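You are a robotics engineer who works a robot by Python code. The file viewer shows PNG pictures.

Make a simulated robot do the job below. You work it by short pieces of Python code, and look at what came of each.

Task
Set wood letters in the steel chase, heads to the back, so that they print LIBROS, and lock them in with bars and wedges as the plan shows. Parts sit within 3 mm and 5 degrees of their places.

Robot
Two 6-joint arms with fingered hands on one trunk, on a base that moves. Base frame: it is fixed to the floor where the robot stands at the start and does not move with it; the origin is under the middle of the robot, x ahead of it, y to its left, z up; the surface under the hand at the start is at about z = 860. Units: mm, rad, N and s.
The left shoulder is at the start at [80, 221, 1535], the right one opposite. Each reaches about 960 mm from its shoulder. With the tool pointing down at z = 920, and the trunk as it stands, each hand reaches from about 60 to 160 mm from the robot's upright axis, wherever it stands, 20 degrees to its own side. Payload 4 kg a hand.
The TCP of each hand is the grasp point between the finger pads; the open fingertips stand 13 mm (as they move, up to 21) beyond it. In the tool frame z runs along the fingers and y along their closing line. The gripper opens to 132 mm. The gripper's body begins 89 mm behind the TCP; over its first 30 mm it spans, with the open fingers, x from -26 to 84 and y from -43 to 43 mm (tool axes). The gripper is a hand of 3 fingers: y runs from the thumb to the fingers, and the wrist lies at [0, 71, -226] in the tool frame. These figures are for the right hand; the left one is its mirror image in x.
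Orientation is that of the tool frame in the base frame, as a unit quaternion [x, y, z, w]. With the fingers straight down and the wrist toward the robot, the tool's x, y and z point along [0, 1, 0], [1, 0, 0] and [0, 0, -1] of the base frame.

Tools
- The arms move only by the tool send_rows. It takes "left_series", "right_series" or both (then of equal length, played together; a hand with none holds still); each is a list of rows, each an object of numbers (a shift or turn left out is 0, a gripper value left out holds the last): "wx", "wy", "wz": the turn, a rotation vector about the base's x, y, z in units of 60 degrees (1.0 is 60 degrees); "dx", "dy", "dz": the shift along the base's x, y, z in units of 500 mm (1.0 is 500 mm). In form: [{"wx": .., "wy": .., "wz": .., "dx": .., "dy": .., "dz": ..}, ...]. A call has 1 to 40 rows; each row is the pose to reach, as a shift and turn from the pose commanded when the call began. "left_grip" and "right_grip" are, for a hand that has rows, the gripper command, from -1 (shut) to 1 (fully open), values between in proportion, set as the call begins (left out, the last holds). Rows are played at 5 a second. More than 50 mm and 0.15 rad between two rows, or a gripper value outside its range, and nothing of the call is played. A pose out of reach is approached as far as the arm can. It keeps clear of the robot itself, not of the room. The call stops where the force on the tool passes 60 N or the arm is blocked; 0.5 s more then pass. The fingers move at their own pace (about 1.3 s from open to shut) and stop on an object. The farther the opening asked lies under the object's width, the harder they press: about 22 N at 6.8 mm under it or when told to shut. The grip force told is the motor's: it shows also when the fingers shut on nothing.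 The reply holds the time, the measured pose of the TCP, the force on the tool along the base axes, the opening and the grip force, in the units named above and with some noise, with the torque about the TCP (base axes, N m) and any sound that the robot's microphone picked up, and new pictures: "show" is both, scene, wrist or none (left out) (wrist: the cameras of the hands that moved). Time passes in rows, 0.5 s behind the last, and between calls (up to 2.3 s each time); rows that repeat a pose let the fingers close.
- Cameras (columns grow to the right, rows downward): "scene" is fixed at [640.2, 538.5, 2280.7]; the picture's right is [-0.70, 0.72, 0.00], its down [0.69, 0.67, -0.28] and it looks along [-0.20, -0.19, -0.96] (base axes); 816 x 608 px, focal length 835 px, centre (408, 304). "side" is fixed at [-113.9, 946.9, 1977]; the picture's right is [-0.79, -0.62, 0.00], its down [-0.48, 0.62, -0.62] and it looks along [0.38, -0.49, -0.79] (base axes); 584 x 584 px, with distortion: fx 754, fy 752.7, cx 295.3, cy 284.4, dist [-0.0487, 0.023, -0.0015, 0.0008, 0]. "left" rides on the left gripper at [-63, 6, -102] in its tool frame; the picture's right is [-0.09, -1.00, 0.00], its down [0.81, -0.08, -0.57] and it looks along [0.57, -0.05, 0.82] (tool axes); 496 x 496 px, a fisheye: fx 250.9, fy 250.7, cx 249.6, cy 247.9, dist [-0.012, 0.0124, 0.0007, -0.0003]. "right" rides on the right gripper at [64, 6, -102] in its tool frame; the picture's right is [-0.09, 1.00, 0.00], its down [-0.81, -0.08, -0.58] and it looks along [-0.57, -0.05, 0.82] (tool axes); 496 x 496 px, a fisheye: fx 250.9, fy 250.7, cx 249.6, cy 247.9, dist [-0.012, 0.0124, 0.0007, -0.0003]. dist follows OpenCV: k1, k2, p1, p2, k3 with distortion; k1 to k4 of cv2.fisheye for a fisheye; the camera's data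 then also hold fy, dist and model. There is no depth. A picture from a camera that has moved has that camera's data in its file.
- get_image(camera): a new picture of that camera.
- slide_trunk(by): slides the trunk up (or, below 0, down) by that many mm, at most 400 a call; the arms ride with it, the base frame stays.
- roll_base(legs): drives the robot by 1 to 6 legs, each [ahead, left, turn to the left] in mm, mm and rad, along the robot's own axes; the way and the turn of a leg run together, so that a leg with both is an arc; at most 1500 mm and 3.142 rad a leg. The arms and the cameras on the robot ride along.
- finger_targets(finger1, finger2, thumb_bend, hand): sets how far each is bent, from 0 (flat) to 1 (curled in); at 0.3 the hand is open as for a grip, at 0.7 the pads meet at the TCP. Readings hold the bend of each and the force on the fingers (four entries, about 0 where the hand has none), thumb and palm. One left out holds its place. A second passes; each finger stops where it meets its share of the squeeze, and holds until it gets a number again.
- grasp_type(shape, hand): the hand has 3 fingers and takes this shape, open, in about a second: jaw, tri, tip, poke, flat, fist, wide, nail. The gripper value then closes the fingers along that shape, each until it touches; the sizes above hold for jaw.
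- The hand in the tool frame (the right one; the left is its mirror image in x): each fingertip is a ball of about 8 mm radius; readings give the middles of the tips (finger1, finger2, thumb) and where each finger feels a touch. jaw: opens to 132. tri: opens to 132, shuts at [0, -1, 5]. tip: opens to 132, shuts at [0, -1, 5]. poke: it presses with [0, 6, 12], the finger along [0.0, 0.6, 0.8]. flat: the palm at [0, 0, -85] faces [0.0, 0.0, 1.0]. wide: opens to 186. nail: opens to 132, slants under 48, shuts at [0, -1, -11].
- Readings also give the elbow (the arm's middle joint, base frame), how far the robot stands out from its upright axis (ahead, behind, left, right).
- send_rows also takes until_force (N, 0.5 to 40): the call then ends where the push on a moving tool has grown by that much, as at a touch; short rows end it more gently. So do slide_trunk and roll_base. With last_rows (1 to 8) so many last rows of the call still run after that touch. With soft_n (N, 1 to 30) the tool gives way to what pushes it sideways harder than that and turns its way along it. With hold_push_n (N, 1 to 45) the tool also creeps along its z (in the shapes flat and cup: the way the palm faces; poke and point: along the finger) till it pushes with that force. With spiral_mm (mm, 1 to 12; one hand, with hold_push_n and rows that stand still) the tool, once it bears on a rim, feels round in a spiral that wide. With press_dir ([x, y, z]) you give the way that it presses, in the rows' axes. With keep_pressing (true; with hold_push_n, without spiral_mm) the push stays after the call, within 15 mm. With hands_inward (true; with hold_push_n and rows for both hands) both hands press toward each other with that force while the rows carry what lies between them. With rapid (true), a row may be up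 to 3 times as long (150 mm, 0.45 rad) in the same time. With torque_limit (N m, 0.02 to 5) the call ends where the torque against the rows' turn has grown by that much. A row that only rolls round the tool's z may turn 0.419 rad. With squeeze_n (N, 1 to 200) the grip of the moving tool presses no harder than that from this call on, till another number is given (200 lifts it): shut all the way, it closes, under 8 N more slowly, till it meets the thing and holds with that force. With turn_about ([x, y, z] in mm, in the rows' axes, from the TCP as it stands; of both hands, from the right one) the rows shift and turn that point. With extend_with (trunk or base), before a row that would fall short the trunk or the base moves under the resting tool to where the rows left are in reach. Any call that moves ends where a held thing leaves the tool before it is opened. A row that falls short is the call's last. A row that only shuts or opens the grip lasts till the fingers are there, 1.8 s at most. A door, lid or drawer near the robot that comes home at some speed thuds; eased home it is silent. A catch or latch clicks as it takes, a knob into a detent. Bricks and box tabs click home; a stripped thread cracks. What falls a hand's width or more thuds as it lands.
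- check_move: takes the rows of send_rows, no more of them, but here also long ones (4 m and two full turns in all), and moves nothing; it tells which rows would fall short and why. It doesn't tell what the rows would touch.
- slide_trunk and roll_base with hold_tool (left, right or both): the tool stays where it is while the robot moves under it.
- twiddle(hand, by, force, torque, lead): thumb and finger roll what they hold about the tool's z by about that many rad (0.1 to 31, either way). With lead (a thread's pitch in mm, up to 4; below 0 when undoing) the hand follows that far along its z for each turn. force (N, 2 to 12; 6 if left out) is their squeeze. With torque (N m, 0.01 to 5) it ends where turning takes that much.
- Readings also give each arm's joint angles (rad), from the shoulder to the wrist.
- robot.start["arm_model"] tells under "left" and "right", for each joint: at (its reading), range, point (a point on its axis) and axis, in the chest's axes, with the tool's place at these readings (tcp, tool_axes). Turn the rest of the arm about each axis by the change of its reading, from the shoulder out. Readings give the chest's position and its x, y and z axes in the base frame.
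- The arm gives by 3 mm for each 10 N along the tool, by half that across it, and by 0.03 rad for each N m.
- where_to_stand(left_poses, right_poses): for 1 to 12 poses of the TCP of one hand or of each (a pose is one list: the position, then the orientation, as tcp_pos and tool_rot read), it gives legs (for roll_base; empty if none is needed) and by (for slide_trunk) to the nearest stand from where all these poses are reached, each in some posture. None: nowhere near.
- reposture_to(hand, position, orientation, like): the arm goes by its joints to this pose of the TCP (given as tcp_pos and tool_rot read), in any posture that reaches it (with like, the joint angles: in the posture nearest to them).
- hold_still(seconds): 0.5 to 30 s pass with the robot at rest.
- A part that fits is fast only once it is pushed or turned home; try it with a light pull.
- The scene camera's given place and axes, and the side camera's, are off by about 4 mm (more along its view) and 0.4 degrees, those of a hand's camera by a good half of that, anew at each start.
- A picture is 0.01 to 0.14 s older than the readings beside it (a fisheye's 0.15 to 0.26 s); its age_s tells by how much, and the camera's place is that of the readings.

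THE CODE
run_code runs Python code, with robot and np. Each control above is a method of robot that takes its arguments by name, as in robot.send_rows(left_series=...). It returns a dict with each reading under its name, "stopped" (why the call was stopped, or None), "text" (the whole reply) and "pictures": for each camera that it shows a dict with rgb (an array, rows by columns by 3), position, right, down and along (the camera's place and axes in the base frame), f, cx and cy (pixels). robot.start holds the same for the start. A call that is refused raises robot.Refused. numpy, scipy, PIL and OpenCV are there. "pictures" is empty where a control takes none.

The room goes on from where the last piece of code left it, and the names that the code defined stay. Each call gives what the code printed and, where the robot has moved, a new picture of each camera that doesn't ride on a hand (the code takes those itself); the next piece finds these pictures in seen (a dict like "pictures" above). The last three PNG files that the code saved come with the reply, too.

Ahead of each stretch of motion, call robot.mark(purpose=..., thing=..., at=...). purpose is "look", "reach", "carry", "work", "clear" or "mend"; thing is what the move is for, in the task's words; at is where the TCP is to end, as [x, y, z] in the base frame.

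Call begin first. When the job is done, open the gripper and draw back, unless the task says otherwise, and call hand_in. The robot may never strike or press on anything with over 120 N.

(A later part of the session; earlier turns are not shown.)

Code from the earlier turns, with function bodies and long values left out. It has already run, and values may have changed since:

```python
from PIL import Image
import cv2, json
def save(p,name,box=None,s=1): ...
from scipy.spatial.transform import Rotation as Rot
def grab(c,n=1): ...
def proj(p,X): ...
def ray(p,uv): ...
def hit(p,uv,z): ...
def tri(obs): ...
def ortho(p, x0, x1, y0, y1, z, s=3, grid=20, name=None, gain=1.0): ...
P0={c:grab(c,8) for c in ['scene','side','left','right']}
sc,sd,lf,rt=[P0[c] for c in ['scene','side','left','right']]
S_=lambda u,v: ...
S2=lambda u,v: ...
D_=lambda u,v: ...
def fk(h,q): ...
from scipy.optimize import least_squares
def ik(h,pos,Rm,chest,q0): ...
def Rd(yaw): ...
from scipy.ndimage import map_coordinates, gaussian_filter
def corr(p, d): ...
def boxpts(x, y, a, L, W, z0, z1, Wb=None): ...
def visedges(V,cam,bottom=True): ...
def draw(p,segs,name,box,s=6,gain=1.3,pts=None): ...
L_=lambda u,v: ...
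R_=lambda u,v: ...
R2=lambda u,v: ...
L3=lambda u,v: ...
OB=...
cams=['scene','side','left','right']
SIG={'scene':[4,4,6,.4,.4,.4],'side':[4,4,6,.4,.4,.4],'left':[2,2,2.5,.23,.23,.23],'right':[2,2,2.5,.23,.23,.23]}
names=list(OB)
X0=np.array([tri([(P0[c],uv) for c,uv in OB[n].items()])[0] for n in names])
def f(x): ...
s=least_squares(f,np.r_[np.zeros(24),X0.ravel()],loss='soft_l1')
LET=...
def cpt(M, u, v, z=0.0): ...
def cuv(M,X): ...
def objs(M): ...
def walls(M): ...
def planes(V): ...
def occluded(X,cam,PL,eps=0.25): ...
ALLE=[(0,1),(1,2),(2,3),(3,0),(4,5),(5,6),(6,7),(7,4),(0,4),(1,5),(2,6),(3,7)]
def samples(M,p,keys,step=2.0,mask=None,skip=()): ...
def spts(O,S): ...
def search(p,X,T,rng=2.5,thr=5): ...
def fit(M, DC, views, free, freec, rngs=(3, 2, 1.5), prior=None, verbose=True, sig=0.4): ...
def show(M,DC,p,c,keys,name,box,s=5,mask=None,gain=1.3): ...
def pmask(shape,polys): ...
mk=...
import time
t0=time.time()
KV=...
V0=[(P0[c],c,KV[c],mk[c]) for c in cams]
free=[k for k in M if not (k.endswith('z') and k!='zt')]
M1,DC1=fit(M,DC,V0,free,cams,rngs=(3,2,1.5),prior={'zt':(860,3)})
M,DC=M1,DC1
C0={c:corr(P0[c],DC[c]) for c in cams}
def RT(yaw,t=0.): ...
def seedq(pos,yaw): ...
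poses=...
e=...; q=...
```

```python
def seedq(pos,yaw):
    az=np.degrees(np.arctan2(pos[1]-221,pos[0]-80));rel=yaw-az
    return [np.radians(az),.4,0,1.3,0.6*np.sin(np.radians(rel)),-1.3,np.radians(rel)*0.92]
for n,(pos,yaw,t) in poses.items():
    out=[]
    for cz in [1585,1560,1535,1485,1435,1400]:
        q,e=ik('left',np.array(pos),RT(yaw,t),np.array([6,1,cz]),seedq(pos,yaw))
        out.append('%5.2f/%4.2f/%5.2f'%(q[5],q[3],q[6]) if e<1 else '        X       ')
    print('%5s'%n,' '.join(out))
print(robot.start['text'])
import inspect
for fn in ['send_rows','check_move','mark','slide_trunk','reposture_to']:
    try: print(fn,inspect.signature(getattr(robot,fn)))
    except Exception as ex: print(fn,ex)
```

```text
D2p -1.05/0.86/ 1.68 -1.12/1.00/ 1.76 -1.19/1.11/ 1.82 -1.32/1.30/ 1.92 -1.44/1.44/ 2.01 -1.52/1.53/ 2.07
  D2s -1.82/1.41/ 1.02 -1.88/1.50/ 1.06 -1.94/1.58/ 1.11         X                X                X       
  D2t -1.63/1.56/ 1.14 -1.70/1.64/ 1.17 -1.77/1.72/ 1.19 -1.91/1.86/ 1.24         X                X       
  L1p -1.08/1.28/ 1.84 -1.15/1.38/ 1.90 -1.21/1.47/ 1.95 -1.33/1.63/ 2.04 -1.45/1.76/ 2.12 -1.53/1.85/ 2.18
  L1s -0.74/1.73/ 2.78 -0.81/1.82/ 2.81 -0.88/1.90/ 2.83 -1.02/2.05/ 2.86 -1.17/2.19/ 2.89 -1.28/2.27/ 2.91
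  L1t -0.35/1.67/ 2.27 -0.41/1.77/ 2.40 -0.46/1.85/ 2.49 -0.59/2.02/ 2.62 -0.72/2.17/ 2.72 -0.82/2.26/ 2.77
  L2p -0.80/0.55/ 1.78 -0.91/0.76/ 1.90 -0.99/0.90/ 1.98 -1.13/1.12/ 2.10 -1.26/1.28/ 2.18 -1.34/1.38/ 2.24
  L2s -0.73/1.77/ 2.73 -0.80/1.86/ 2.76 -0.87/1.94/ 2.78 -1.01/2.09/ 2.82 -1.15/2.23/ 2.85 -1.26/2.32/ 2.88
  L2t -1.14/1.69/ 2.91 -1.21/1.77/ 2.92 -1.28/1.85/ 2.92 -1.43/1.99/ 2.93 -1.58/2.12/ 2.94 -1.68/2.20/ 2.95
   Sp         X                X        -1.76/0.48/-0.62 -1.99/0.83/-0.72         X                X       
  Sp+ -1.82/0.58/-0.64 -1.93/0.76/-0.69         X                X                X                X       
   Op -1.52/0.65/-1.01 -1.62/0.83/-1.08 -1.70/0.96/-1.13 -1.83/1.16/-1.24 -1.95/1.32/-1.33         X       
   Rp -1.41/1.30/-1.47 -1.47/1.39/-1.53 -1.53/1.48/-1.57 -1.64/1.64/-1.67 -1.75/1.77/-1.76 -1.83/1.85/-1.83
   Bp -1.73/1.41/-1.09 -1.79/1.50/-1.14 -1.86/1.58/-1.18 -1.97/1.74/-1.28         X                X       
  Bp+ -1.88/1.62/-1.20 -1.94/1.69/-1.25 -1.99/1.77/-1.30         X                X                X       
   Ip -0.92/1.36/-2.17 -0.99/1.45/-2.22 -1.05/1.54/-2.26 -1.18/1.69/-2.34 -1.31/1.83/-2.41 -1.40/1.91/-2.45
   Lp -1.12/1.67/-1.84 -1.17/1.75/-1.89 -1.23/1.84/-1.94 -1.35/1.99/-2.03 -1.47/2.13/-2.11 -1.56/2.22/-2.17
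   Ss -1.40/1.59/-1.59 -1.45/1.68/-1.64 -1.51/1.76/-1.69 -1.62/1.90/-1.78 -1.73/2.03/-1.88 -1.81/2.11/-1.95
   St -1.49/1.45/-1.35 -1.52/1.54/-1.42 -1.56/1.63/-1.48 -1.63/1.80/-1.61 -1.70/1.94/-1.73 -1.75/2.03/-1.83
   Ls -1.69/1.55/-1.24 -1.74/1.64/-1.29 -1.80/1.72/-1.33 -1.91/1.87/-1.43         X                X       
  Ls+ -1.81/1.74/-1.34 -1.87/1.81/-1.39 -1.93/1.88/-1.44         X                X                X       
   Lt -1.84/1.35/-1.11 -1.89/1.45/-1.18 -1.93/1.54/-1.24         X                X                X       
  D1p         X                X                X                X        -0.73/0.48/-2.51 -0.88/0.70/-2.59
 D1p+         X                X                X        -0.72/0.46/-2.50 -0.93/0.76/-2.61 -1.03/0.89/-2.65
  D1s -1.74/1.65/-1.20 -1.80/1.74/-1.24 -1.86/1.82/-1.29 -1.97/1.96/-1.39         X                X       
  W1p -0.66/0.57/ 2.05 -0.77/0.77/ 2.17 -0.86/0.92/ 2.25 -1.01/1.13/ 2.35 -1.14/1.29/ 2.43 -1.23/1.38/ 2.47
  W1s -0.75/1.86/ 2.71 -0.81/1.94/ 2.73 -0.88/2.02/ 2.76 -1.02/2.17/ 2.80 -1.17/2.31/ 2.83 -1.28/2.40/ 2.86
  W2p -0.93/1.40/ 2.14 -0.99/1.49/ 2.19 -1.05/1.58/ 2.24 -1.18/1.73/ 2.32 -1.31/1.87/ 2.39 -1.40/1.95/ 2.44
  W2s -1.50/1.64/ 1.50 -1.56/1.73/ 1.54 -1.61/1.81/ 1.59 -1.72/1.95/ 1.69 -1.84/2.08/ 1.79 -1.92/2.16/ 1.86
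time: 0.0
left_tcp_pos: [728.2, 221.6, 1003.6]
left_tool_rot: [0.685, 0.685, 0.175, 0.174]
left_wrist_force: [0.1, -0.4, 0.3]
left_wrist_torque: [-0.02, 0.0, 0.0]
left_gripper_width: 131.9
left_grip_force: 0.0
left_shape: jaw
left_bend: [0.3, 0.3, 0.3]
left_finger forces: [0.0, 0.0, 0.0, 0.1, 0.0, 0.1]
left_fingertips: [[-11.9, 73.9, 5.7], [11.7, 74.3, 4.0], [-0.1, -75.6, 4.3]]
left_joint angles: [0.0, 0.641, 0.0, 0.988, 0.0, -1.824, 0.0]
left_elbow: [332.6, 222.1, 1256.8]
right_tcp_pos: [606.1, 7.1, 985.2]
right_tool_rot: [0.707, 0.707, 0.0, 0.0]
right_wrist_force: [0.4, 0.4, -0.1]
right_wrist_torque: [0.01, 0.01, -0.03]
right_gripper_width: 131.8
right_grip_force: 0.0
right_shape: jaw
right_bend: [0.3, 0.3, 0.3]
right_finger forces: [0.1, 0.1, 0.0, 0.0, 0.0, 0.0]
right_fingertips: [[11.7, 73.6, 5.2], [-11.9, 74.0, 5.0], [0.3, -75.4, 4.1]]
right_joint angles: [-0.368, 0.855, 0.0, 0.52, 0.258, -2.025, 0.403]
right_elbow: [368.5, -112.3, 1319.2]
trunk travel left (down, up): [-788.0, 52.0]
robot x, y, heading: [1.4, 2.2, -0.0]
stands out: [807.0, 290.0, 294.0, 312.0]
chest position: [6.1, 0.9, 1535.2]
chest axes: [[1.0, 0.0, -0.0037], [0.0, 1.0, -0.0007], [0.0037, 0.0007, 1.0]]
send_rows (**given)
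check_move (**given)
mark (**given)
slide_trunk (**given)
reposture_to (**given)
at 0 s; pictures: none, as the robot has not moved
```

```python
ST=dict(robot.start);LOG=[]
print(ST['left_tool_rot'],ST['left_tcp_pos'])
def pose(h='left'):
    return np.array(ST[h+'_tcp_pos'],float),Rot.from_quat(ST[h+'_tool_rot']).as_matrix()
YAW={'left':0.,'right':0.}
def par(h='left'):
    p,R=pose(h);x=R[:,0];yaw=np.degrees(np.arctan2(x[1],x[0]))-90
    yaw+=360*np.round((YAW[h]-yaw)/360)
    Q=Rd(yaw).T@R;t=np.degrees(np.arctan2(Q[1,2],Q[2,2]))
    return np.r_[p,yaw,t]
def path(w0,wps,rad=40,acc=16,vmax=46,wmax=7.8,n=None):
    # wps: (x,y,z,yaw,tilt[,speed mm/row of the leg[,corner radius]])
    K=np.array([1,1,1,vmax/wmax,vmax/wmax]);W=[np.array(w0[:5],float)]+[np.array(w[:5],float) for w in wps]
    V=[w[5] if len(w)>5 else vmax for w in wps];RR=[w[6] if len(w)>6 else rad for w in wps]
    met=lambda d:np.maximum(np.linalg.norm((d*K)[...,:3],axis=-1),np.linalg.norm((d*K)[...,3:],axis=-1))
    Ls=[max(met(W[i+1]-W[i]),1e-6) for i in range(len(wps))];pts=[W[0]];vs=[V[0]]
    for i in range(len(wps)):
        r=min(RR[i],Ls[i]/2,Ls[i+1]/2) if i<len(wps)-1 else 0
        a=pts[-1];b=W[i+1]-(W[i+1]-W[i])*r/Ls[i];m=max(2,int(met(b-a)/0.5))
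        for t in np.linspace(0,1,m)[1:]: pts.append(a+(b-a)*t);vs.append(V[i])
        if r>0:
            c=W[i+1]+(W[i+2]-W[i+1])*r/Ls[i+1]
            d1=(W[i+1]-b)*K;d2=(c-W[i+1])*K;ang=np.arccos(np.clip(d1@d2/np.linalg.norm(d1)/np.linalg.norm(d2),-1,1))
            vc=np.sqrt(2.0*acc*r/max(np.tan(min(ang,3.0)/2),1e-3))
            for t in np.linspace(0,1,max(3,int(4*r)))[1:]:
                pts.append((1-t)**2*b+2*t*(1-t)*W[i+1]+t*t*c);vs.append(min(V[i] if t<.5 else V[i+1],max(vc,3)))
    pts=np.array(pts);ds=np.maximum(met(np.diff(pts,axis=0)),1e-9);v=np.array(vs,float);v[0]=min(v[0],3);v[-1]=min(v[-1],2)
    for i in range(1,len(v)): v[i]=min(v[i],np.sqrt(v[i-1]**2+2*acc*ds[i-1]))
    for i in range(len(v)-2,-1,-1): v[i]=min(v[i],np.sqrt(v[i+1]**2+2*acc*ds[i]))
    T=np.r_[0,np.cumsum(ds/((v[1:]+v[:-1])/2))];N=max(int(np.ceil(T[-1])),1,n or 0)
    tt=np.linspace(0,T[-1],N+1)[1:]
    return np.stack([np.interp(tt,T,pts[:,k]) for k in range(5)],1)
def torows(Q,h='left',keeprot=False):
    p0,Rc=pose(h);w0=par(h);E=RT(w0[3],w0[4]).T@Rc;ev=Rot.from_matrix(E).as_rotvec();rows=[];prev=np.zeros(3)
    for i,w in enumerate(Q):
        f=1. if keeprot else max(0,1-(i+1)/min(len(Q),4))
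        R=RT(w[3],w[4])@Rot.from_rotvec(ev*f).as_matrix();rv=Rot.from_matrix(R@Rc.T).as_rotvec();a=np.linalg.norm(rv)
        if a>1e-6:
            alt=rv*(a-2*np.pi)/a
            if np.linalg.norm(alt-prev)<np.linalg.norm(rv-prev): rv=alt
        prev=rv;d=(w[:3]-p0)/500;r=rv/(np.pi/3)
        rows.append(dict(dx=float(d[0]),dy=float(d[1]),dz=float(d[2]),wx=float(r[0]),wy=float(r[1]),wz=float(r[2])))
    return rows
def sim(Q,h='left',cz=None,verbose=True):
    q=np.array(ST[h+'_joint angles']);ch=np.array(ST['chest position'],float)
    if cz: ch[2]=cz
    out=[]
    for w in Q:
        q,e=ik(h,w[:3],RT(w[3],w[4]),ch,q);out.append(np.r_[q,e])
    out=np.array(out)
    if verbose: print(h,len(Q),'rows; ik err max %.1f, q6 %.2f..%.2f, elbow min %.2f, |q7| max %.2f, max dq %.2f'%(out[:,7].max(),out[:,5].min(),out[:,5].max(),out[:,3].min(),abs(out[:,6]).max(),abs(np.diff(out[:,:7],axis=0)).max() if len(Q)>1 else 0))
    return out
HS=np.array([[0,0,-100,48],[0,35,-180,48],[0,71,-226,75],[-63,6,-102,28],[0,60,-40,24],[0,-60,-40,20],[0,74,5,20],[0,-75,5,12]],float)
def spheres(w,h='left'):
    S=HS.copy()
    if h=='right': S[:,0]*=-1
    return w[:3]+S[:,:3]@RT(w[3],w[4]).T,S[:,3]
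def signdist(Q,h='left'):
    best=1e9
    for w in Q:
        C,r=spheres(w,h);A=np.array([531,284,860.]);e=np.array([153,0,263.]);L=np.linalg.norm(e);e/=L
        s=np.clip((C-A)@e,0,L);y=np.clip(C[:,1],284,706);Pn=A+s[:,None]*e;Pn[:,1]=y
        best=min(best,(np.linalg.norm(C-Pn,axis=1)-r).min())
    return best
def upd(r):
    global ST
    ST={**ST,**{k:v for k,v in r.items() if k!='pictures'}};LOG.append({k:v for k,v in r.items() if k!='pictures'})
    return r
def brief(h='left'):
    print('t',ST['time'],'stop:',ST['stopped'],'| pose',par(h),'F',ST[h+'_wrist_force'],'T',ST[h+'_wrist_torque'],'w',ST[h+'_gripper_width'],'gf',ST[h+'_grip_force'],'tips',ST[h+'_fingertips'],'ff',ST[h+'_finger forces'],'chest z',ST['chest position'][2])
    ex=[l for l in ST['text'].split('\n') if not l.startswith(('left_','right_','time','trunk','robot x','stands','chest'))]
    if ex: print('  ',ex)
def G(w): return float(np.clip(w/66-1,-1,1))
def go(wps,width=None,hold=0,keeprot=False,pk={},**kw):
    Q=path(par(),wps,**pk)
    if hold: Q=np.vstack([Q]+[Q[-1:]]*hold)
    assert len(Q)<=40,len(Q)
    if width is not None: kw['left_grip']=G(width)
    r=upd(robot.send_rows(left_series=torows(Q,keeprot=keeprot),**kw));YAW['left']=Q[-1][3] if not r['stopped'] else YAW['left']
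    if r['stopped']:
        k=np.argmin(np.linalg.norm(Q[:,:3]-pose()[0],axis=1));YAW['left']=Q[k][3]
    brief();return r
print(par('left'),par('right'))
p,R,pts=fk('right',[0.62,0.15,0,1.4,0,-1.6,0]);print(p+[6,1,1535],R[:,2],R[:,1],np.array(pts)+[6,1,1535])
QL=path(par(),[(610,185,1010,30,29),(480,215,1000,78,12),(420,320,985,112,0)],rad=80)
QR=path(par('right'),[(560,-90,1060,-8,25),(400,-400,1130,-28,48)],rad=100,n=len(QL))
if len(QR)>len(QL): QL=path(par(),[(610,185,1010,30,29),(480,215,1000,78,12),(420,320,985,112,0)],rad=80,n=len(QR))
sim(QL);o=sim(QR,'right');print(o[:,5]);print('sign',signdist(QL))
dm=[]
for a,b in zip(QL,QR):
    A,ra=spheres(a);B,rb=spheres(b,'right');dm.append((np.linalg.norm(A[:,None]-B[None],axis=2)-ra[:,None]-rb[None]).min())
print('hands',np.array(dm))
print(robot.check_move(left_series=torows(QL),right_series=torows(QR,'right'))['text'])
```

```text
[0.685, 0.685, 0.175, 0.174] [728.2, 221.6, 1003.6]
[ 728.2   221.6  1003.6     0.02   28.58] [606.1   7.1 985.2   0.    0. ]
[ 501.38 -519.25  903.87] [ 0.49 -0.35 -0.8 ] [ 0.65 -0.46  0.61] [[  80.   -220.9  1638.9 ]
 [  80.28 -220.8  1535.3 ]
 [  94.41 -230.45 1424.03]
 [ 157.78 -274.94 1170.35]
 [ 246.37 -337.98 1130.45]
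 [ 435.61 -473.02 1126.16]
 [ 433.03 -470.99 1056.28]]
left 18 rows; ik err max 5.5, q6 -2.01..-1.83, elbow min 1.00, |q7| max 1.66, max dq 0.18
right 18 rows; ik err max 60.1, q6 -2.01..-2.01, elbow min 0.51, |q7| max 0.50, max dq 0.42
[-2.01 -2.01 -2.01 -2.01 -2.01 -2.01 -2.01 -2.01 -2.01 -2.01 -2.01 -2.01 -2.01 -2.01 -2.01 -2.01 -2.01 -2.01]
sign 18.396933721275857
hands [ 58.2   56.77  56.25  63.52  81.97 110.25 143.18 177.7  215.18 254.31 291.68 334.39 382.6  432.13 481.75 522.58 548.45 558.69]
left hand would fall short: row 7, 8, 9 (row 7: joint 5 at its end (1 is at the shoulder); short by 11.0 mm and 0.07 rad; another posture of the arm reaches the last pose; with extend_with the robot looks for a place from which the rows are in reach)
right hand would fall short: row 1, 2, 3, 4, 5, 6, 7, 8, 9, 10, 11, 12, 13, 14, 15, 16, 17, 18 (row 1: joint 5 at its end (1 is at the shoulder); short by 6.0 mm and 0.017 rad; the last pose is in reach with the trunk moved by 50.0 mm; with extend_with the robot looks for a place from which the rows are in reach)
left fingertips at the last pose, as now bent (base frame): [[402.0, 392.0, 982.0], [380.0, 383.0, 982.0], [447.0, 250.0, 983.0]]
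right fingertips at the last pose, as now bent (base frame): [[451.0, -415.0, 1184.0], [440.0, -436.0, 1184.0], [357.0, -378.0, 1074.0]]
at 0 s; pictures: scene, side
```

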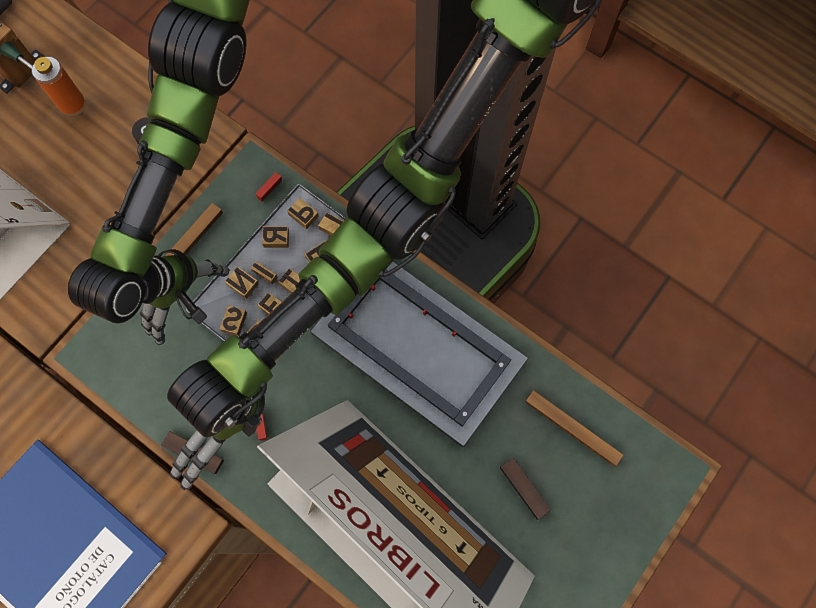

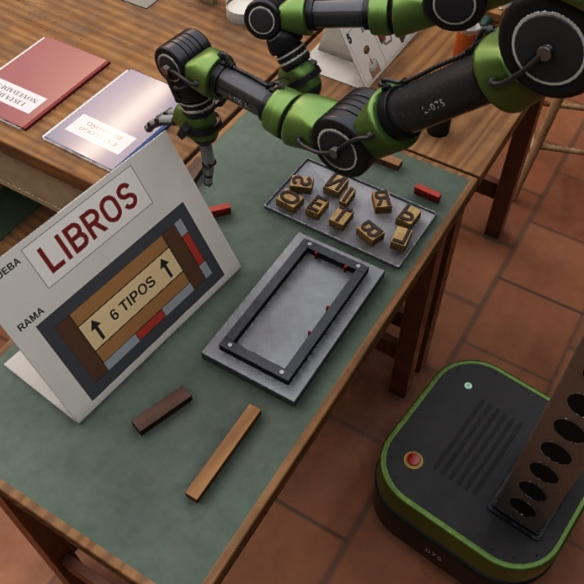

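```python
def jrows(h,qg,N,lead=None):
    q0=np.array(ST[h+'_joint angles']);p0,Ra,_=fk(h,q0);rows=[];PP=[]
    for i in range(1,N+1):
        u=i/N;s=np.full(7,u*u*(3-2*u)*0.6+0.4*u)
        if lead is not None: s=1-(1-s)**np.array(lead)
        p,R,pts=fk(h,q0+(np.array(qg)-q0)*s);d=(p-p0)/500;r=Rot.from_matrix(R@Ra.T).as_rotvec()/(np.pi/3)
        rows.append(dict(dx=d[0],dy=d[1],dz=d[2],wx=r[0],wy=r[1],wz=r[2]));PP.append((pose(h)[0]+p-p0,R,np.array(pts)+ST['chest position']))
    return rows,PP
wl=[(610,180,1010,32,37),(480,210,1000,82,20),(420,320,985,112,0)]
QL=path(par(),wl,rad=80,n=19);sim(QL);print('sign',signdist(QL))
rr,PP=jrows('right',[0.62,0.12,0,1.95,0,-1.8,0],len(QL),lead=[1,1,1,1.25,1,1.5,1])
dm=[]
for a,(p,R,pts) in zip(QL,PP):
    A,ra=spheres(a);S=HS.copy();S[:,0]*=-1;B=p+S[:,:3]@R.T;dm.append((np.linalg.norm(A[:,None]-B[None],axis=2)-ra[:,None]-S[None,:,3]).min())
    print(p.round(),'low',(B[:,2]-S[:,3]).min().round(),'elbow',pts[3].round(),'wrist',pts[5].round())
print('hands',np.array(dm))
print(robot.check_move(left_series=torows(QL),right_series=rr)['text'])
```

```text
left 19 rows; ik err max 0.0, q6 -1.94..-1.82, elbow min 1.00, |q7| max 1.67, max dq 0.17
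sign 18.335128079386763
[618.  -5. 986.] low 964.0 elbow [ 367. -119. 1313.] wrist [ 679.   -8. 1220.]
[634. -21. 988.] low 964.0 elbow [ 365. -131. 1306.] wrist [ 684.  -29. 1224.]
[652. -43. 991.] low 963.0 elbow [ 362. -144. 1296.] wrist [ 687.  -56. 1229.]
[669. -70. 995.] low 962.0 elbow [ 356. -160. 1286.] wrist [ 689.  -87. 1235.]
[ 686. -103. 1001.] low 964.0 elbow [ 349. -177. 1275.] wrist [ 687. -121. 1242.]
[ 699. -139. 1010.] low 966.0 elbow [ 339. -194. 1263.] wrist [ 681. -159. 1250.]
[ 709. -180. 1019.] low 971.0 elbow [ 328. -211. 1251.] wrist [ 671. -197. 1258.]
[ 713. -222. 1031.] low 977.0 elbow [ 314. -227. 1239.] wrist [ 656. -235. 1266.]
[ 711. -266. 1043.] low 985.0 elbow [ 298. -241. 1228.] wrist [ 637. -272. 1273.]
[ 704. -310. 1056.] low 994.0 elbow [ 280. -253. 1217.] wrist [ 614. -307. 1280.]
[ 691. -352. 1069.] low 1003.0 elbow [ 262. -262. 1208.] wrist [ 588. -338. 1287.]
[ 673. -391. 1081.] low 1011.0 elbow [ 243. -269. 1199.] wrist [ 560. -365. 1293.]
[ 652. -426. 1091.] low 1020.0 elbow [ 225. -274. 1191.] wrist [ 532. -388. 1297.]
[ 629. -456. 1100.] low 1026.0 elbow [ 208. -276. 1185.] wrist [ 504. -407. 1301.]
[ 605. -482. 1107.] low 1031.0 elbow [ 192. -276. 1180.] wrist [ 478. -422. 1303.]
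[ 581. -503. 1111.] low 1035.0 elbow [ 177. -275. 1175.] wrist [ 455. -433. 1304.]
[ 560. -519. 1112.] low 1036.0 elbow [ 165. -273. 1172.] wrist [ 435. -442. 1304.]
[ 542. -531. 1111.] low 1035.0 elbow [ 156. -271. 1170.] wrist [ 419. -449. 1302.]
[ 528. -539. 1108.] low 1031.0 elbow [ 149. -269. 1168.] wrist [ 408. -454. 1299.]
hands [ 58.3   57.44  62.66  80.26 109.31 146.24 188.8  235.87 284.59 333.59 373.63 415.02 461.1  511.33 564.44 606.83 640.77 663.41 673.17]
every row is in reach
left fingertips at the last pose, as now bent (base frame): [[402.0, 392.0, 982.0], [380.0, 383.0, 982.0], [447.0, 250.0, 983.0]]
right fingertips at the last pose, as now bent (base frame): [[570.0, -556.0, 1168.0], [557.0, -576.0, 1168.0], [494.0, -516.0, 1046.0]]
at 0 s; pictures: scene, side
```

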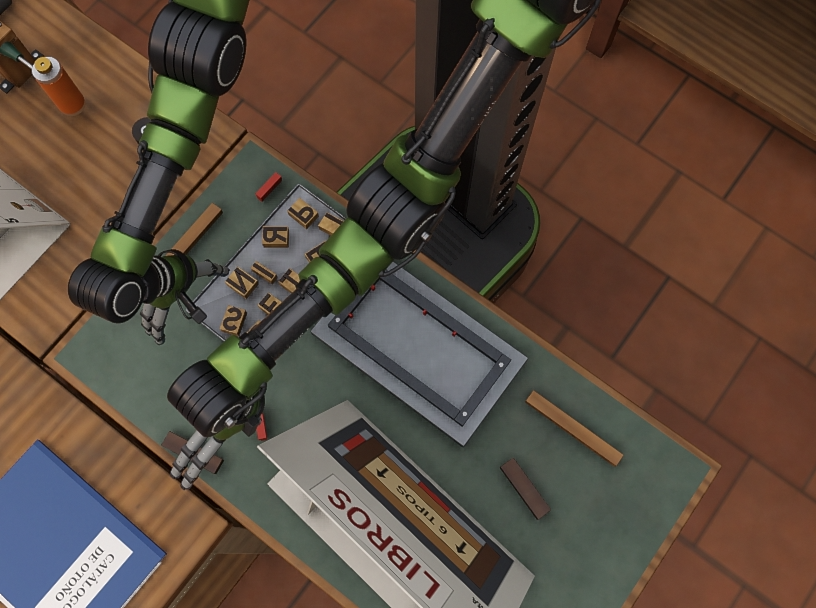

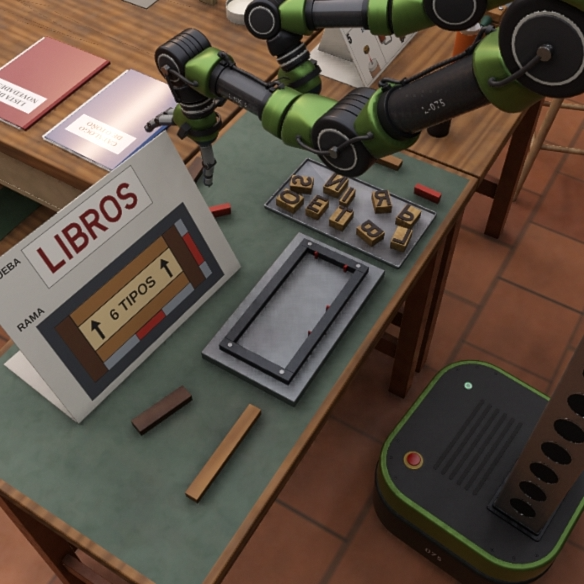

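```python
print(tri([(C0['right'],R2(322,803)),(C0['scene'],(145,131))]))
QL=path(par(),wl,rad=80,n=21);sim(QL)
rr,PP=jrows('right',[0.8,-0.28,0,2.25,0,-1.85,0],len(QL),lead=[0.9,1.7,1,1.7,1,1.5,1])
dm=[]
for a,(p,R,pts) in zip(QL,PP):
    A,ra=spheres(a);S=HS.copy();S[:,0]*=-1;B=p+S[:,:3]@R.T;dm.append((np.linalg.norm(A[:,None]-B[None],axis=2)-ra[:,None]-S[None,:,3]).min())
    print(p.round(),'low',(B[:,2]-S[:,3]).min().round(),'thumb',B[-1].round(),'fing',B[-2].round(),'elbow',pts[3].round(),'wrist',pts[5].round())
print('hands',np.array(dm))
print(max(np.linalg.norm(PP[i+1][0]-PP[i][0]) for i in range(len(PP)-1)))
print(robot.check_move(left_series=torows(QL),right_series=rr)['text'])
```

```text
(array([ 447.03, -287.72,  962.18]), [array([2.3, 1. ]), array([ 2.2, -0.4])])
left 21 rows; ik err max 0.0, q6 -1.94..-1.82, elbow min 0.99, |q7| max 1.67, max dq 0.15
[611.  -6. 978.] low 955.0 thumb [536.  -5. 970.] fing [685.  -8. 975.] elbow [ 362. -120. 1306.] wrist [ 673.   -9. 1211.]
[616. -25. 969.] low 946.0 thumb [542. -22. 958.] fing [690. -28. 969.] elbow [ 352. -134. 1289.] wrist [ 669.  -31. 1204.]
[620. -48. 960.] low 934.0 thumb [546. -42. 946.] fing [694. -53. 963.] elbow [ 339. -149. 1270.] wrist [ 662.  -58. 1197.]
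[622. -75. 952.] low 922.0 thumb [549. -67. 934.] fing [695. -82. 959.] elbow [ 321. -165. 1251.] wrist [ 651.  -89. 1191.]
[ 620. -105.  946.] low 912.0 thumb [549. -95. 924.] fing [ 693. -115.  958.] elbow [ 300. -182. 1231.] wrist [ 636. -122. 1186.]
[ 615. -138.  943.] low 905.0 thumb [ 546. -125.  917.] fing [ 686. -151.  959.] elbow [ 275. -197. 1214.] wrist [ 615. -156. 1184.]
[ 606. -173.  943.] low 901.0 thumb [ 539. -156.  913.] fing [ 675. -189.  963.] elbow [ 248. -211. 1198.] wrist [ 591. -190. 1184.]
[ 592. -207.  947.] low 900.0 thumb [ 528. -188.  912.] fing [ 660. -226.  971.] elbow [ 218. -221. 1185.] wrist [ 562. -223. 1186.]
[ 576. -242.  953.] low 903.0 thumb [ 515. -220.  915.] fing [ 640. -263.  982.] elbow [ 188. -228. 1174.] wrist [ 531. -253. 1191.]
[ 556. -274.  963.] low 909.0 thumb [ 498. -250.  921.] fing [ 618. -299.  996.] elbow [ 159. -232. 1167.] wrist [ 498. -279. 1198.]
[ 534. -305.  974.] low 917.0 thumb [ 480. -279.  929.] fing [ 593. -332. 1011.] elbow [ 131. -231. 1162.] wrist [ 465. -302. 1206.]
[ 511. -334.  987.] low 927.0 thumb [ 461. -306.  939.] fing [ 567. -362. 1026.] elbow [ 106. -228. 1159.] wrist [ 433. -321. 1215.]
[ 488. -360. 1000.] low 937.0 thumb [ 441. -331.  949.] fing [ 541. -390. 1042.] elbow [  85. -222. 1159.] wrist [ 402. -337. 1225.]
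[ 465. -383. 1012.] low 947.0 thumb [ 421. -354.  959.] fing [ 515. -415. 1057.] elbow [  67. -214. 1159.] wrist [ 374. -351. 1234.]
[ 443. -405. 1023.] low 957.0 thumb [ 401. -374.  969.] fing [ 491. -438. 1070.] elbow [  54. -206. 1160.] wrist [ 349. -362. 1242.]
[ 422. -424. 1033.] low 965.0 thumb [ 383. -393.  977.] fing [ 468. -458. 1081.] elbow [  44. -198. 1161.] wrist [ 328. -371. 1249.]
[ 403. -441. 1040.] low 972.0 thumb [ 366. -410.  984.] fing [ 446. -476. 1089.] elbow [  38. -190. 1162.] wrist [ 310. -380. 1255.]
[ 386. -457. 1046.] low 976.0 thumb [ 350. -424.  988.] fing [ 427. -493. 1096.] elbow [  34. -184. 1163.] wrist [ 294. -388. 1259.]
[ 371. -470. 1049.] low 980.0 thumb [ 336. -438.  992.] fing [ 411. -508. 1100.] elbow [  33. -178. 1164.] wrist [ 282. -395. 1261.]
[ 358. -482. 1051.] low 981.0 thumb [ 324. -449.  993.] fing [ 397. -520. 1102.] elbow [  34. -175. 1164.] wrist [ 272. -402. 1263.]
[ 347. -493. 1052.] low 982.0 thumb [ 314. -459.  994.] fing [ 385. -532. 1103.] elbow [  35. -172. 1164.] wrist [ 264. -409. 1263.]
hands [ 64.92  71.21  79.64  92.48 111.28 136.25 166.63 202.11 241.26 280.66 319.53 349.06 379.25 411.79 445.56 482.63 521.36 559.05 591.06 614.73 630.19]
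39.415477511306435
every row is in reach
left fingertips at the last pose, as now bent (base frame): [[402.0, 392.0, 982.0], [380.0, 383.0, 982.0], [447.0, 250.0, 983.0]]
right fingertips at the last pose, as now bent (base frame): [[392.0, -524.0, 1105.0], [374.0, -541.0, 1104.0], [312.0, -458.0, 997.0]]
at 0 s; pictures: scene, side
```

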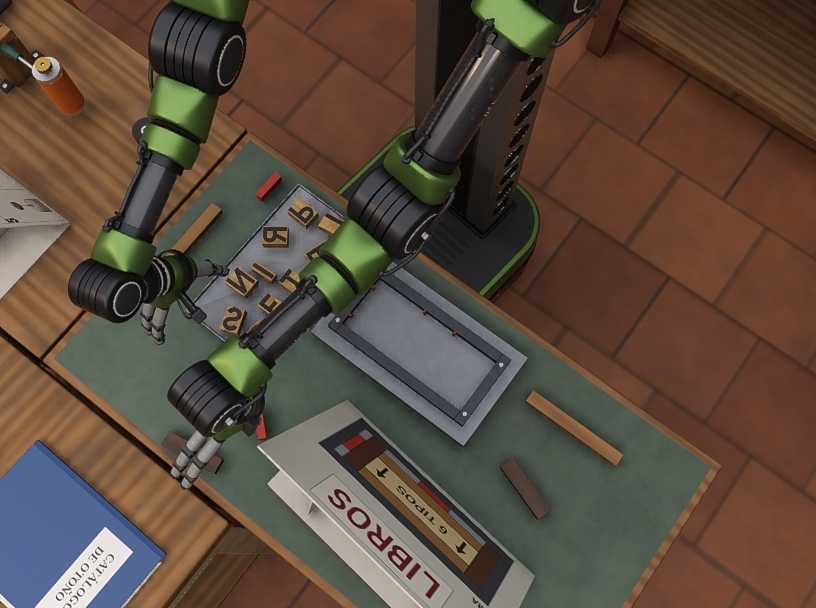

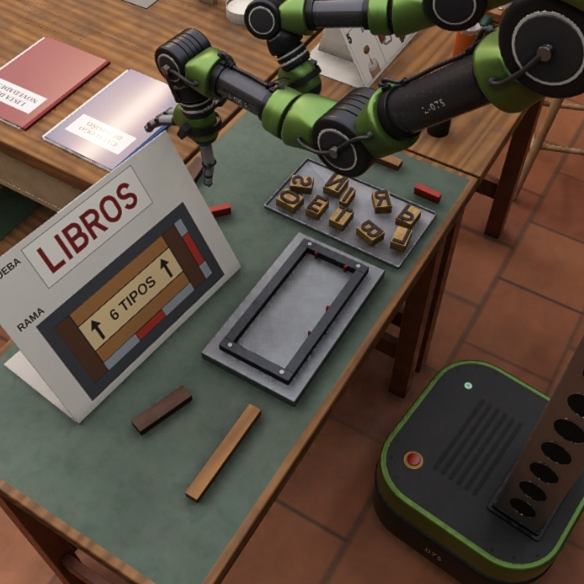

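```python
QL=path(par(),wl,rad=80,n=22);sim(QL)
rr,PP=jrows('right',[0.7,-0.2,0,2.42,0,-1.93,0],len(QL),lead=[0.9,1.25,1,1.4,1,2.5,1])
dm=[]
for a,(p,R,pts) in zip(QL,PP):
    A,ra=spheres(a);S=HS.copy();S[:,0]*=-1;B=p+S[:,:3]@R.T;dm.append((np.linalg.norm(A[:,None]-B[None],axis=2)-ra[:,None]-S[None,:,3]).min())
    print(p.round(),'low',(B[:,2]-S[:,3]).min().round(),'thumb',B[-1].round(),'fing',B[-2].round(),'elbow',pts[3].round(),'wrist',pts[5].round())
print('hands',np.array(dm))
print(max(np.linalg.norm(PP[i+1][0]-PP[i][0]) for i in range(len(PP)-1)))
print(tri([(C0['side'],(341,28)),(C0['right'],R2(294*2,354*2))]))
save(C0['scene'],'a.png',(0,0,260,330),3);save(C0['side'],'b.png',(250,0,500,160),4)
```

```text
left 22 rows; ik err max 0.0, q6 -1.94..-1.82, elbow min 0.99, |q7| max 1.67, max dq 0.15
[615.  -3. 984.] low 962.0 thumb [540.  -2. 976.] fing [689.  -4. 982.] elbow [ 365. -118. 1310.] wrist [ 676.   -6. 1217.]
[626. -17. 983.] low 960.0 thumb [552. -14. 972.] fing [700. -19. 984.] elbow [ 359. -129. 1299.] wrist [ 677.  -24. 1219.]
[637. -35. 983.] low 956.0 thumb [564. -30. 968.] fing [711. -39. 988.] elbow [ 352. -141. 1286.] wrist [ 676.  -46. 1221.]
[648. -56. 984.] low 952.0 thumb [576. -50. 964.] fing [722. -62. 993.] elbow [ 342. -155. 1272.] wrist [ 672.  -72. 1224.]
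[657. -82. 987.] low 951.0 thumb [587. -73. 963.] fing [ 730.  -90. 1001.] elbow [ 330. -170. 1257.] wrist [ 665. -100. 1228.]
[ 663. -111.  992.] low 951.0 thumb [595. -99. 963.] fing [ 734. -122. 1011.] elbow [ 314. -184. 1242.] wrist [ 654. -131. 1233.]
[ 666. -142.  999.] low 954.0 thumb [ 600. -129.  966.] fing [ 735. -156. 1023.] elbow [ 297. -198. 1228.] wrist [ 639. -163. 1239.]
[ 663. -176. 1009.] low 959.0 thumb [ 601. -160.  971.] fing [ 730. -192. 1038.] elbow [ 277. -211. 1214.] wrist [ 619. -194. 1246.]
[ 656. -211. 1020.] low 966.0 thumb [ 597. -193.  978.] fing [ 720. -229. 1054.] elbow [ 255. -222. 1201.] wrist [ 595. -225. 1254.]
[ 644. -245. 1033.] low 974.0 thumb [ 589. -225.  986.] fing [ 705. -265. 1071.] elbow [ 232. -231. 1190.] wrist [ 568. -253. 1262.]
[ 628. -279. 1047.] low 985.0 thumb [ 577. -258.  997.] fing [ 685. -301. 1090.] elbow [ 208. -237. 1181.] wrist [ 537. -279. 1271.]
[ 608. -311. 1062.] low 997.0 thumb [ 560. -288. 1009.] fing [ 661. -334. 1108.] elbow [ 184. -240. 1174.] wrist [ 505. -302. 1281.]
[ 585. -340. 1077.] low 1009.0 thumb [ 541. -317. 1021.] fing [ 635. -364. 1126.] elbow [ 161. -241. 1168.] wrist [ 472. -321. 1290.]
[ 559. -366. 1092.] low 1021.0 thumb [ 519. -343. 1033.] fing [ 606. -391. 1143.] elbow [ 139. -239. 1164.] wrist [ 440. -336. 1300.]
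[ 533. -389. 1105.] low 1033.0 thumb [ 496. -366. 1045.] fing [ 578. -415. 1159.] elbow [ 119. -235. 1161.] wrist [ 409. -348. 1308.]
[ 508. -409. 1118.] low 1043.0 thumb [ 473. -386. 1055.] fing [ 549. -436. 1173.] elbow [ 102. -230. 1159.] wrist [ 380. -357. 1316.]
[ 483. -427. 1128.] low 1052.0 thumb [ 450. -404. 1064.] fing [ 522. -453. 1185.] elbow [  87. -223. 1159.] wrist [ 355. -364. 1323.]
[ 459. -441. 1136.] low 1060.0 thumb [ 428. -418. 1072.] fing [ 497. -468. 1194.] elbow [  75. -217. 1159.] wrist [ 332. -370. 1328.]
[ 439. -454. 1143.] low 1066.0 thumb [ 409. -431. 1078.] fing [ 475. -481. 1201.] elbow [  66. -210. 1159.] wrist [ 313. -374. 1333.]
[ 421. -465. 1147.] low 1069.0 thumb [ 392. -442. 1081.] fing [ 456. -493. 1206.] elbow [  59. -204. 1159.] wrist [ 298. -378. 1336.]
[ 406. -475. 1149.] low 1071.0 thumb [ 377. -451. 1083.] fing [ 441. -503. 1208.] elbow [  55. -200. 1160.] wrist [ 287. -382. 1337.]
[ 394. -484. 1149.] low 1072.0 thumb [ 366. -460. 1084.] fing [ 428. -513. 1208.] elbow [  53. -197. 1160.] wrist [ 279. -387. 1337.]
hands [ 59.91  60.06  62.47  70.54  86.39 109.2  137.45 170.37 207.55 246.47 285.79 318.34 349.34 383.56 421.9  462.41 501.93 537.42 570.11 596.89 616.32 629.  ]
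40.44689255649449
(array([ 659.52, -194.26, 1006.99]), [array([-2.3, 33.5]), array([22.7, 56.7])])
at 0 s; pictures: a.png, b.png
```

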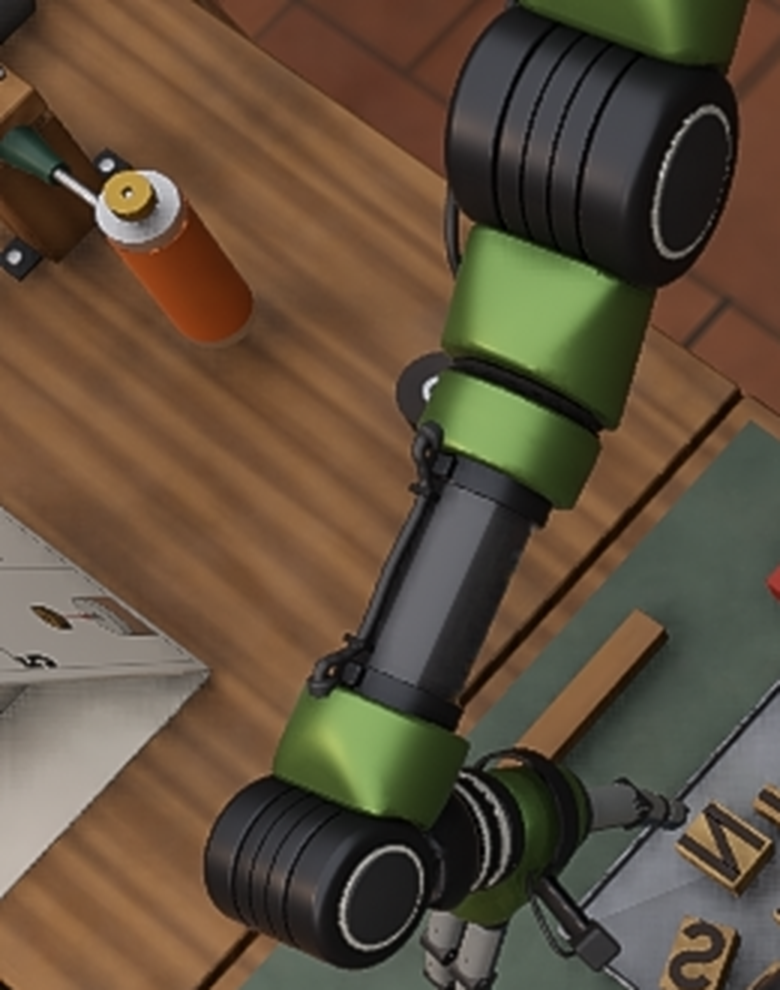

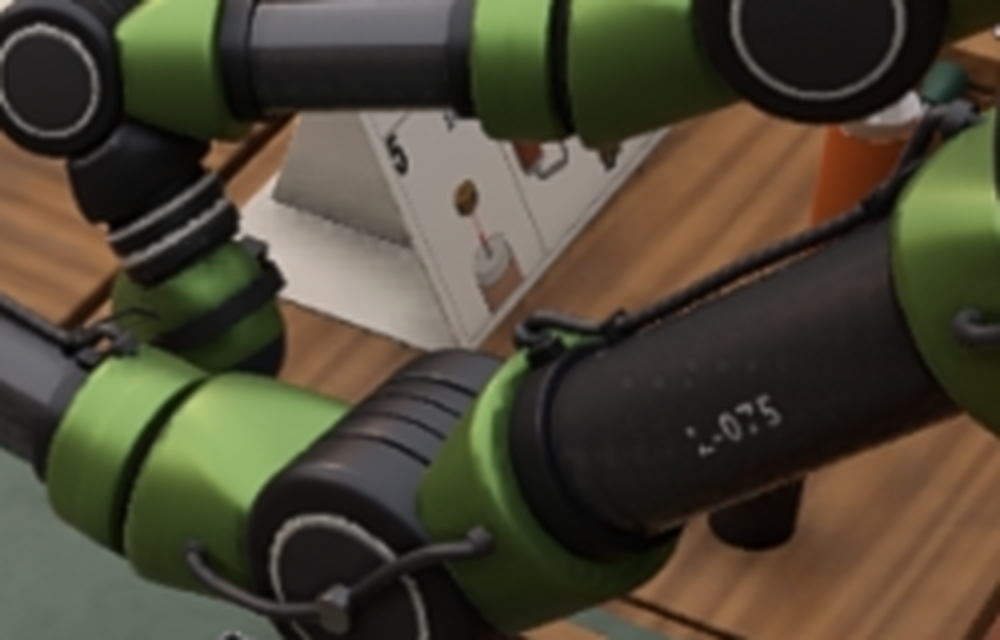

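```python
QL=path(par(),wl,rad=80,n=22)
rr,PP=jrows('right',[0.76,-0.2,0,2.42,0,-1.93,0],len(QL),lead=[0.8,1.3,1,1.5,1,2.5,1])
print(min(np.hypot(*( (p+R@[0,-75,5])[:2]-[497,-475])) for p,R,_ in PP),min(np.hypot(*( (p+R@[0,-75,5])[:2]-[448,-292])) for p,R,_ in PP))
ck=robot.check_move(left_series=torows(QL),right_series=rr)['text'];print(ck)
assert 'every row is in reach' in ck
robot.mark(purpose='reach',thing='dark bar (left)',at=[436,603,882])
r=upd(robot.send_rows(left_series=torows(QL),right_series=rr,left_grip=G(46)));YAW['left']=112;YAW['right']=-43
brief();print(par('right'))
PV={}
def look(name,n=4,s=2.2):
    p=grab('left',n);p['st']=dict(ST);PV[name]=p
    save(p,'l.png',s=s);return p
p=look('a1');print(p['position'],p['age_s'])
```

```text
86.91212710992397 83.9572449228615
every row is in reach
left fingertips at the last pose, as now bent (base frame): [[402.0, 392.0, 982.0], [380.0, 383.0, 982.0], [447.0, 250.0, 983.0]]
right fingertips at the last pose, as now bent (base frame): [[417.0, -525.0, 1210.0], [400.0, -542.0, 1210.0], [349.0, -476.0, 1086.0]]
t 5.7 stop: None | pose [418.1  319.5  986.4  111.9    0.29] F [0.4, 0.4, -0.1] T [-0.01, 0.02, 0.0] w 46.0 gf 0.0 tips [[-12.2, 31.0, 5.3], [12.3, 31.2, 5.3], [-0.2, -31.6, 3.9]] ff [0.0, 0.1, 0.1, 0.1, 0.0, 0.0] chest z 1535.2
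   ["left joints allow a turn about the tool's z of: [0.175, -1.222]", "right joints allow a turn about the tool's z of: [2.269, -1.745]"]
[ 377.1  -501.7  1151.7   -43.51   56.21]
[ 474.1  348.6 1088.6] 0.164
at 6 s; pictures: scene, side, l.png
```

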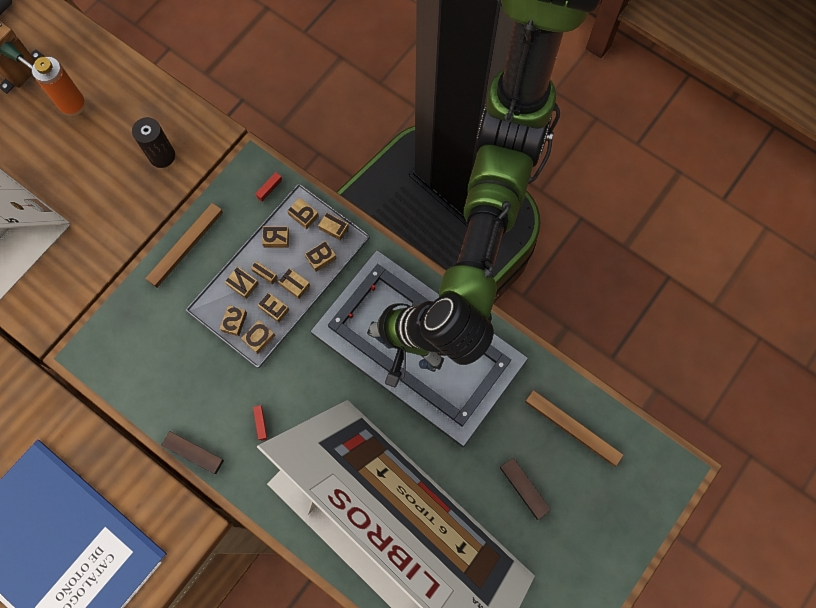

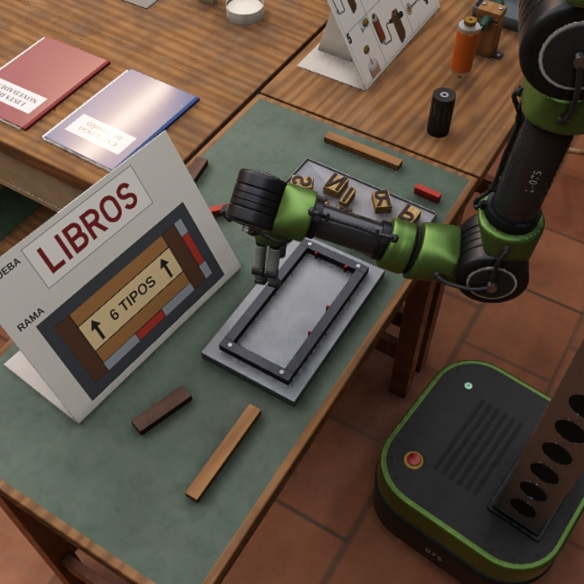

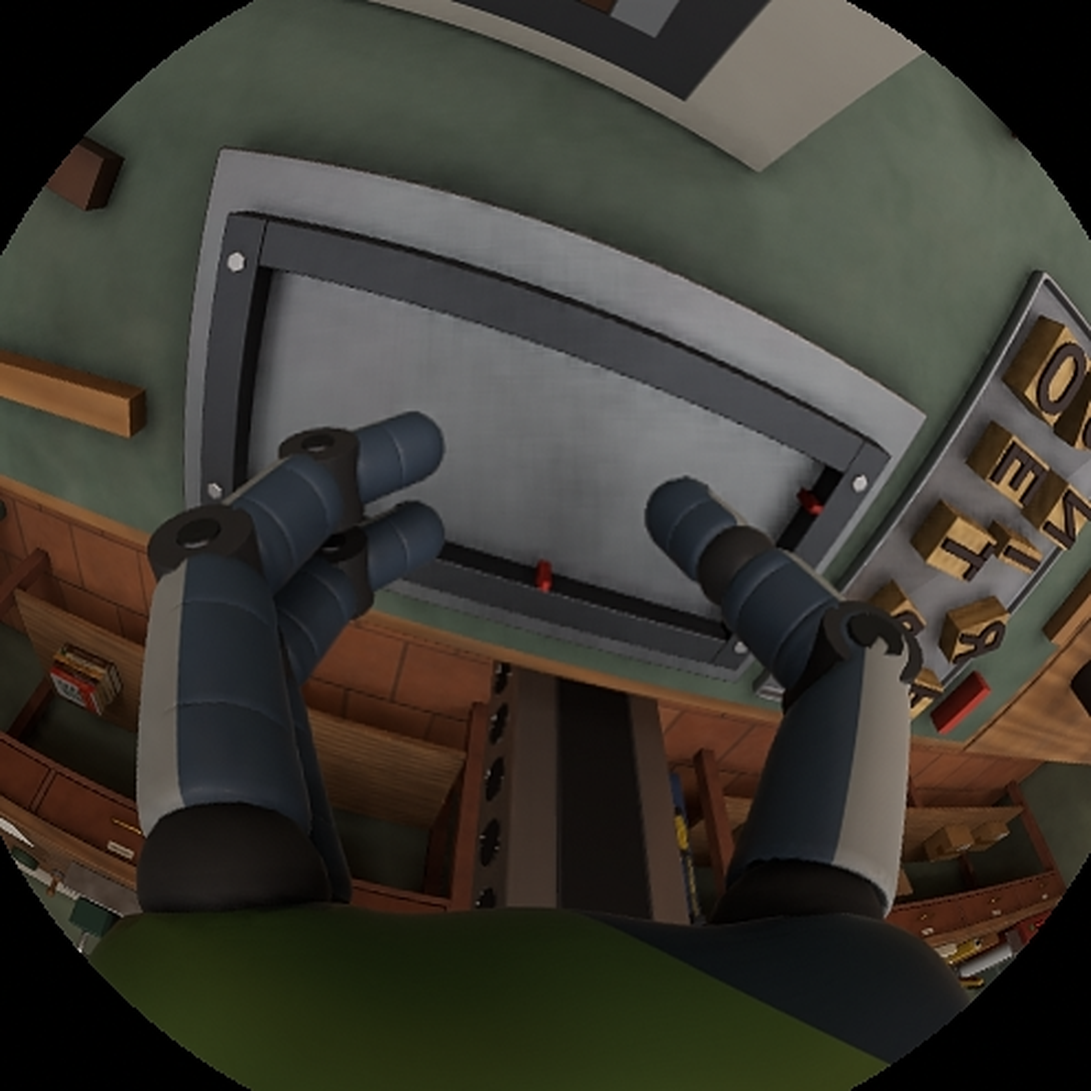

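```python
def toolcam(p):
    st=p['st'];R=Rot.from_quat(st['left_tool_rot']).as_matrix();t=np.array(st['left_tcp_pos'])
    q=corr(p,DC['left']);o=dict(q);o['position']=R.T@(q['position']-t)
    for k in['right','down','along']:o[k]=R.T@q[k]
    return o
def fingerview(p,x,name,s=8):
    q=toolcam(p);ys=-90+(np.arange(180*s)+.5)/s;zs=-70+(np.arange(95*s)+.5)/s
    Y,Z=np.meshgrid(ys,zs);uv=proj(q,np.stack([np.full_like(Y,x),Y,Z],-1)).astype(np.float32)
    im=cv2.remap(p['rgb'],uv[...,0],uv[...,1],cv2.INTER_CUBIC);im=np.ascontiguousarray((255*(im/255.)**(1/1.5)).astype(np.uint8))
    for y in range(-80,90,10):
        cv2.putText(im,str(y),(int((y+90)*s)-10,14),0,.45,(0,255,255),1)
        for z in range(-60,25,10): cv2.circle(im,(int((y+90)*s),int((z+70)*s)),2,(0,255,255),-1)
    for z in range(-60,25,10): cv2.putText(im,str(z),(2,int((z+70)*s)+4),0,.45,(0,255,255),1)
    for t in p['st']['left_fingertips']:
        if abs(t[0]-x)<3: cv2.circle(im,(int((t[1]+90)*s),int((t[2]+70)*s)),8*s,(0,255,0),1)
    Image.fromarray(im).save(name)
fingerview(p,0,'a.png');fingerview(p,-12,'b.png')
def handmask(p):
    # capsule mask of the fingers and the palm, from the fingertip readings
    q=toolcam(p);m=np.zeros((496,496),np.uint8);m[405:]=1
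    for t in p['st']['left_fingertips']:
        t=np.array(t,float);sg=np.sign(t[1]);y=abs(t[1]);k=np.clip((75-y)/44,0,1.5)
        ch=[(t,10),(np.array([t[0],sg*(y+11*k),t[2]-14]),12),(np.array([t[0],sg*(y*0.55+38+3*k),-33]),16),(np.array([t[0],sg*38,-85]),17)]
        for (a,ra),(b,rb) in zip(ch[:-1],ch[1:]):
            for u in np.linspace(0,1,10):
                c=a+(b-a)*u;uv=proj(q,c);rr_=(ra+(rb-ra)*u)/np.linalg.norm(c-q['position'])*255*1.05
                cv2.circle(m,(int(uv[0]),int(uv[1])),int(rr_),1,-1)
    return m>0
P1={c:grab(c,6) for c in['scene','side']}
mk1={'scene':pmask(sc['rgb'].shape,[[(480,0),(590,0),(545,190),(497,290),(495,360),(440,375),(400,392),(382,385),(366,330),(380,300),(440,285),(470,200)]]),
     'side':pmask(sd['rgb'].shape,[[(225,165),(290,170),(400,215),(584,200),(584,320),(460,300),(380,275),(290,245),(283,290),(248,290),(222,215)],[(0,240),(168,130),(243,268),(80,425),(0,380)]])}
allk=['stone','cout','cin','D1','D2','L1','L2','W1','W2']+list(LET)
V1=V0+[(P1['scene'],'scene',allk,mk1['scene']),(P1['side'],'side',['stone','cout','cin','L2','W2'],mk1['side']),(p,'left',['stone','cout','cin','D2','L1','O','E','T','W2'],handmask(p))]
M,DC=fit(M,DC,V1,free,cams,rngs=(3,2,1.5),prior={'zt':(860,3)})
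show(M,DC,p,'left',allk,'c.png',(0,40,496,360),3,handmask(p))
```

```text
scene 1231 med|r| px 0.15; side 1831 med|r| px 0.27; left 430 med|r| px 0.20; right 1378 med|r| px 0.22; scene 1592 med|r| px 0.15; side 943 med|r| px 0.32; left 986 med|r| px 0.35; 
{'zt': 858.6, 'hs': 20.83, 'hc': 15.35, 'hb': 15.62, 'hl': 19.66, 'hw': 21.43, 'tray': 4.49, 'cx': 378.9, 'cy': 310.74, 'ca': 6.62, 'CW': 253.17, 'CH': 107.47, 'ct': 18.27, 'sm': 22.87, 'DL': 104.87, 'DW': 26.91, 'LL': 183.86, 'LW': 22.61, 'WL': 56.23, 'WT': 13.76, 'WB': 9.4, 'LH': 45.11, 'D1x': 778.75, 'D1y': 161.35, 'D1a': 106.42, 'D2x': 434.06, 'D2y': 608.11, 'D2a': 78.59, 'L1x': 300.84, 'L1y': 601.89, 'L1a': 96.75, 'L2x': 534.62, 'L2y': -128.33, 'L2a': 6.67, 'W1x': 664.34, 'W1y': 208.88, 'W1a': 55.82, 'W2x': 350.38, 'W2y': -98.04, 'W2a': 4.4, 'Sx': 572.08, 'Sy': 43.58, 'Sa': 27.57, 'Sw': 32.22, 'Ox': 562.3, 'Oy': 96.92, 'Oa': 2.22, 'Ow': 36.48, 'Rx': 411.37, 'Ry': -16.47, 'Ra': -46.88, 'Rw': 33.66, 'Bx': 381.34, 'By': 69.77, 'Ba': -12.05, 'Bw': 32.91, 'Ix': 473.39, 'Iy': 18.54, 'Ia': -79.85, 'Iw': 14.52, 'Lx': 323.83, 'Ly': 44.97, 'La': -76.34, 'Lw': 30.35, 'Ex': 506.33, 'Ey': 77.4, 'Ea': -83.48, 'Ew': 30.07, 'Nx': 513.61, 'Ny': 2.97, 'Na': -82.16, 'Nw': 36.26, 'Tx': 449.64, 'Ty': 72.15, 'Ta': -83.29, 'Tw': 32.73, 'Px': 344.58, 'Py': -13.35, 'Pa': 93.74, 'Pw': 34.38}
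{'scene': array([  0.35,  -5.92, -15.74,   0.26,   0.06,   0.54]), 'side': array([  5.56,  -0.05, -18.52,  -0.11,  -0.18,   0.23]), 'left': array([ 1.6 ,  0.17, -2.05,  0.04, -0.66,  0.08]), 'right': array([ 0.64, -0.77,  0.75,  0.2 , -0.11,  0.4 ])}
at 6 s; pictures: a.png, b.png, c.png
```

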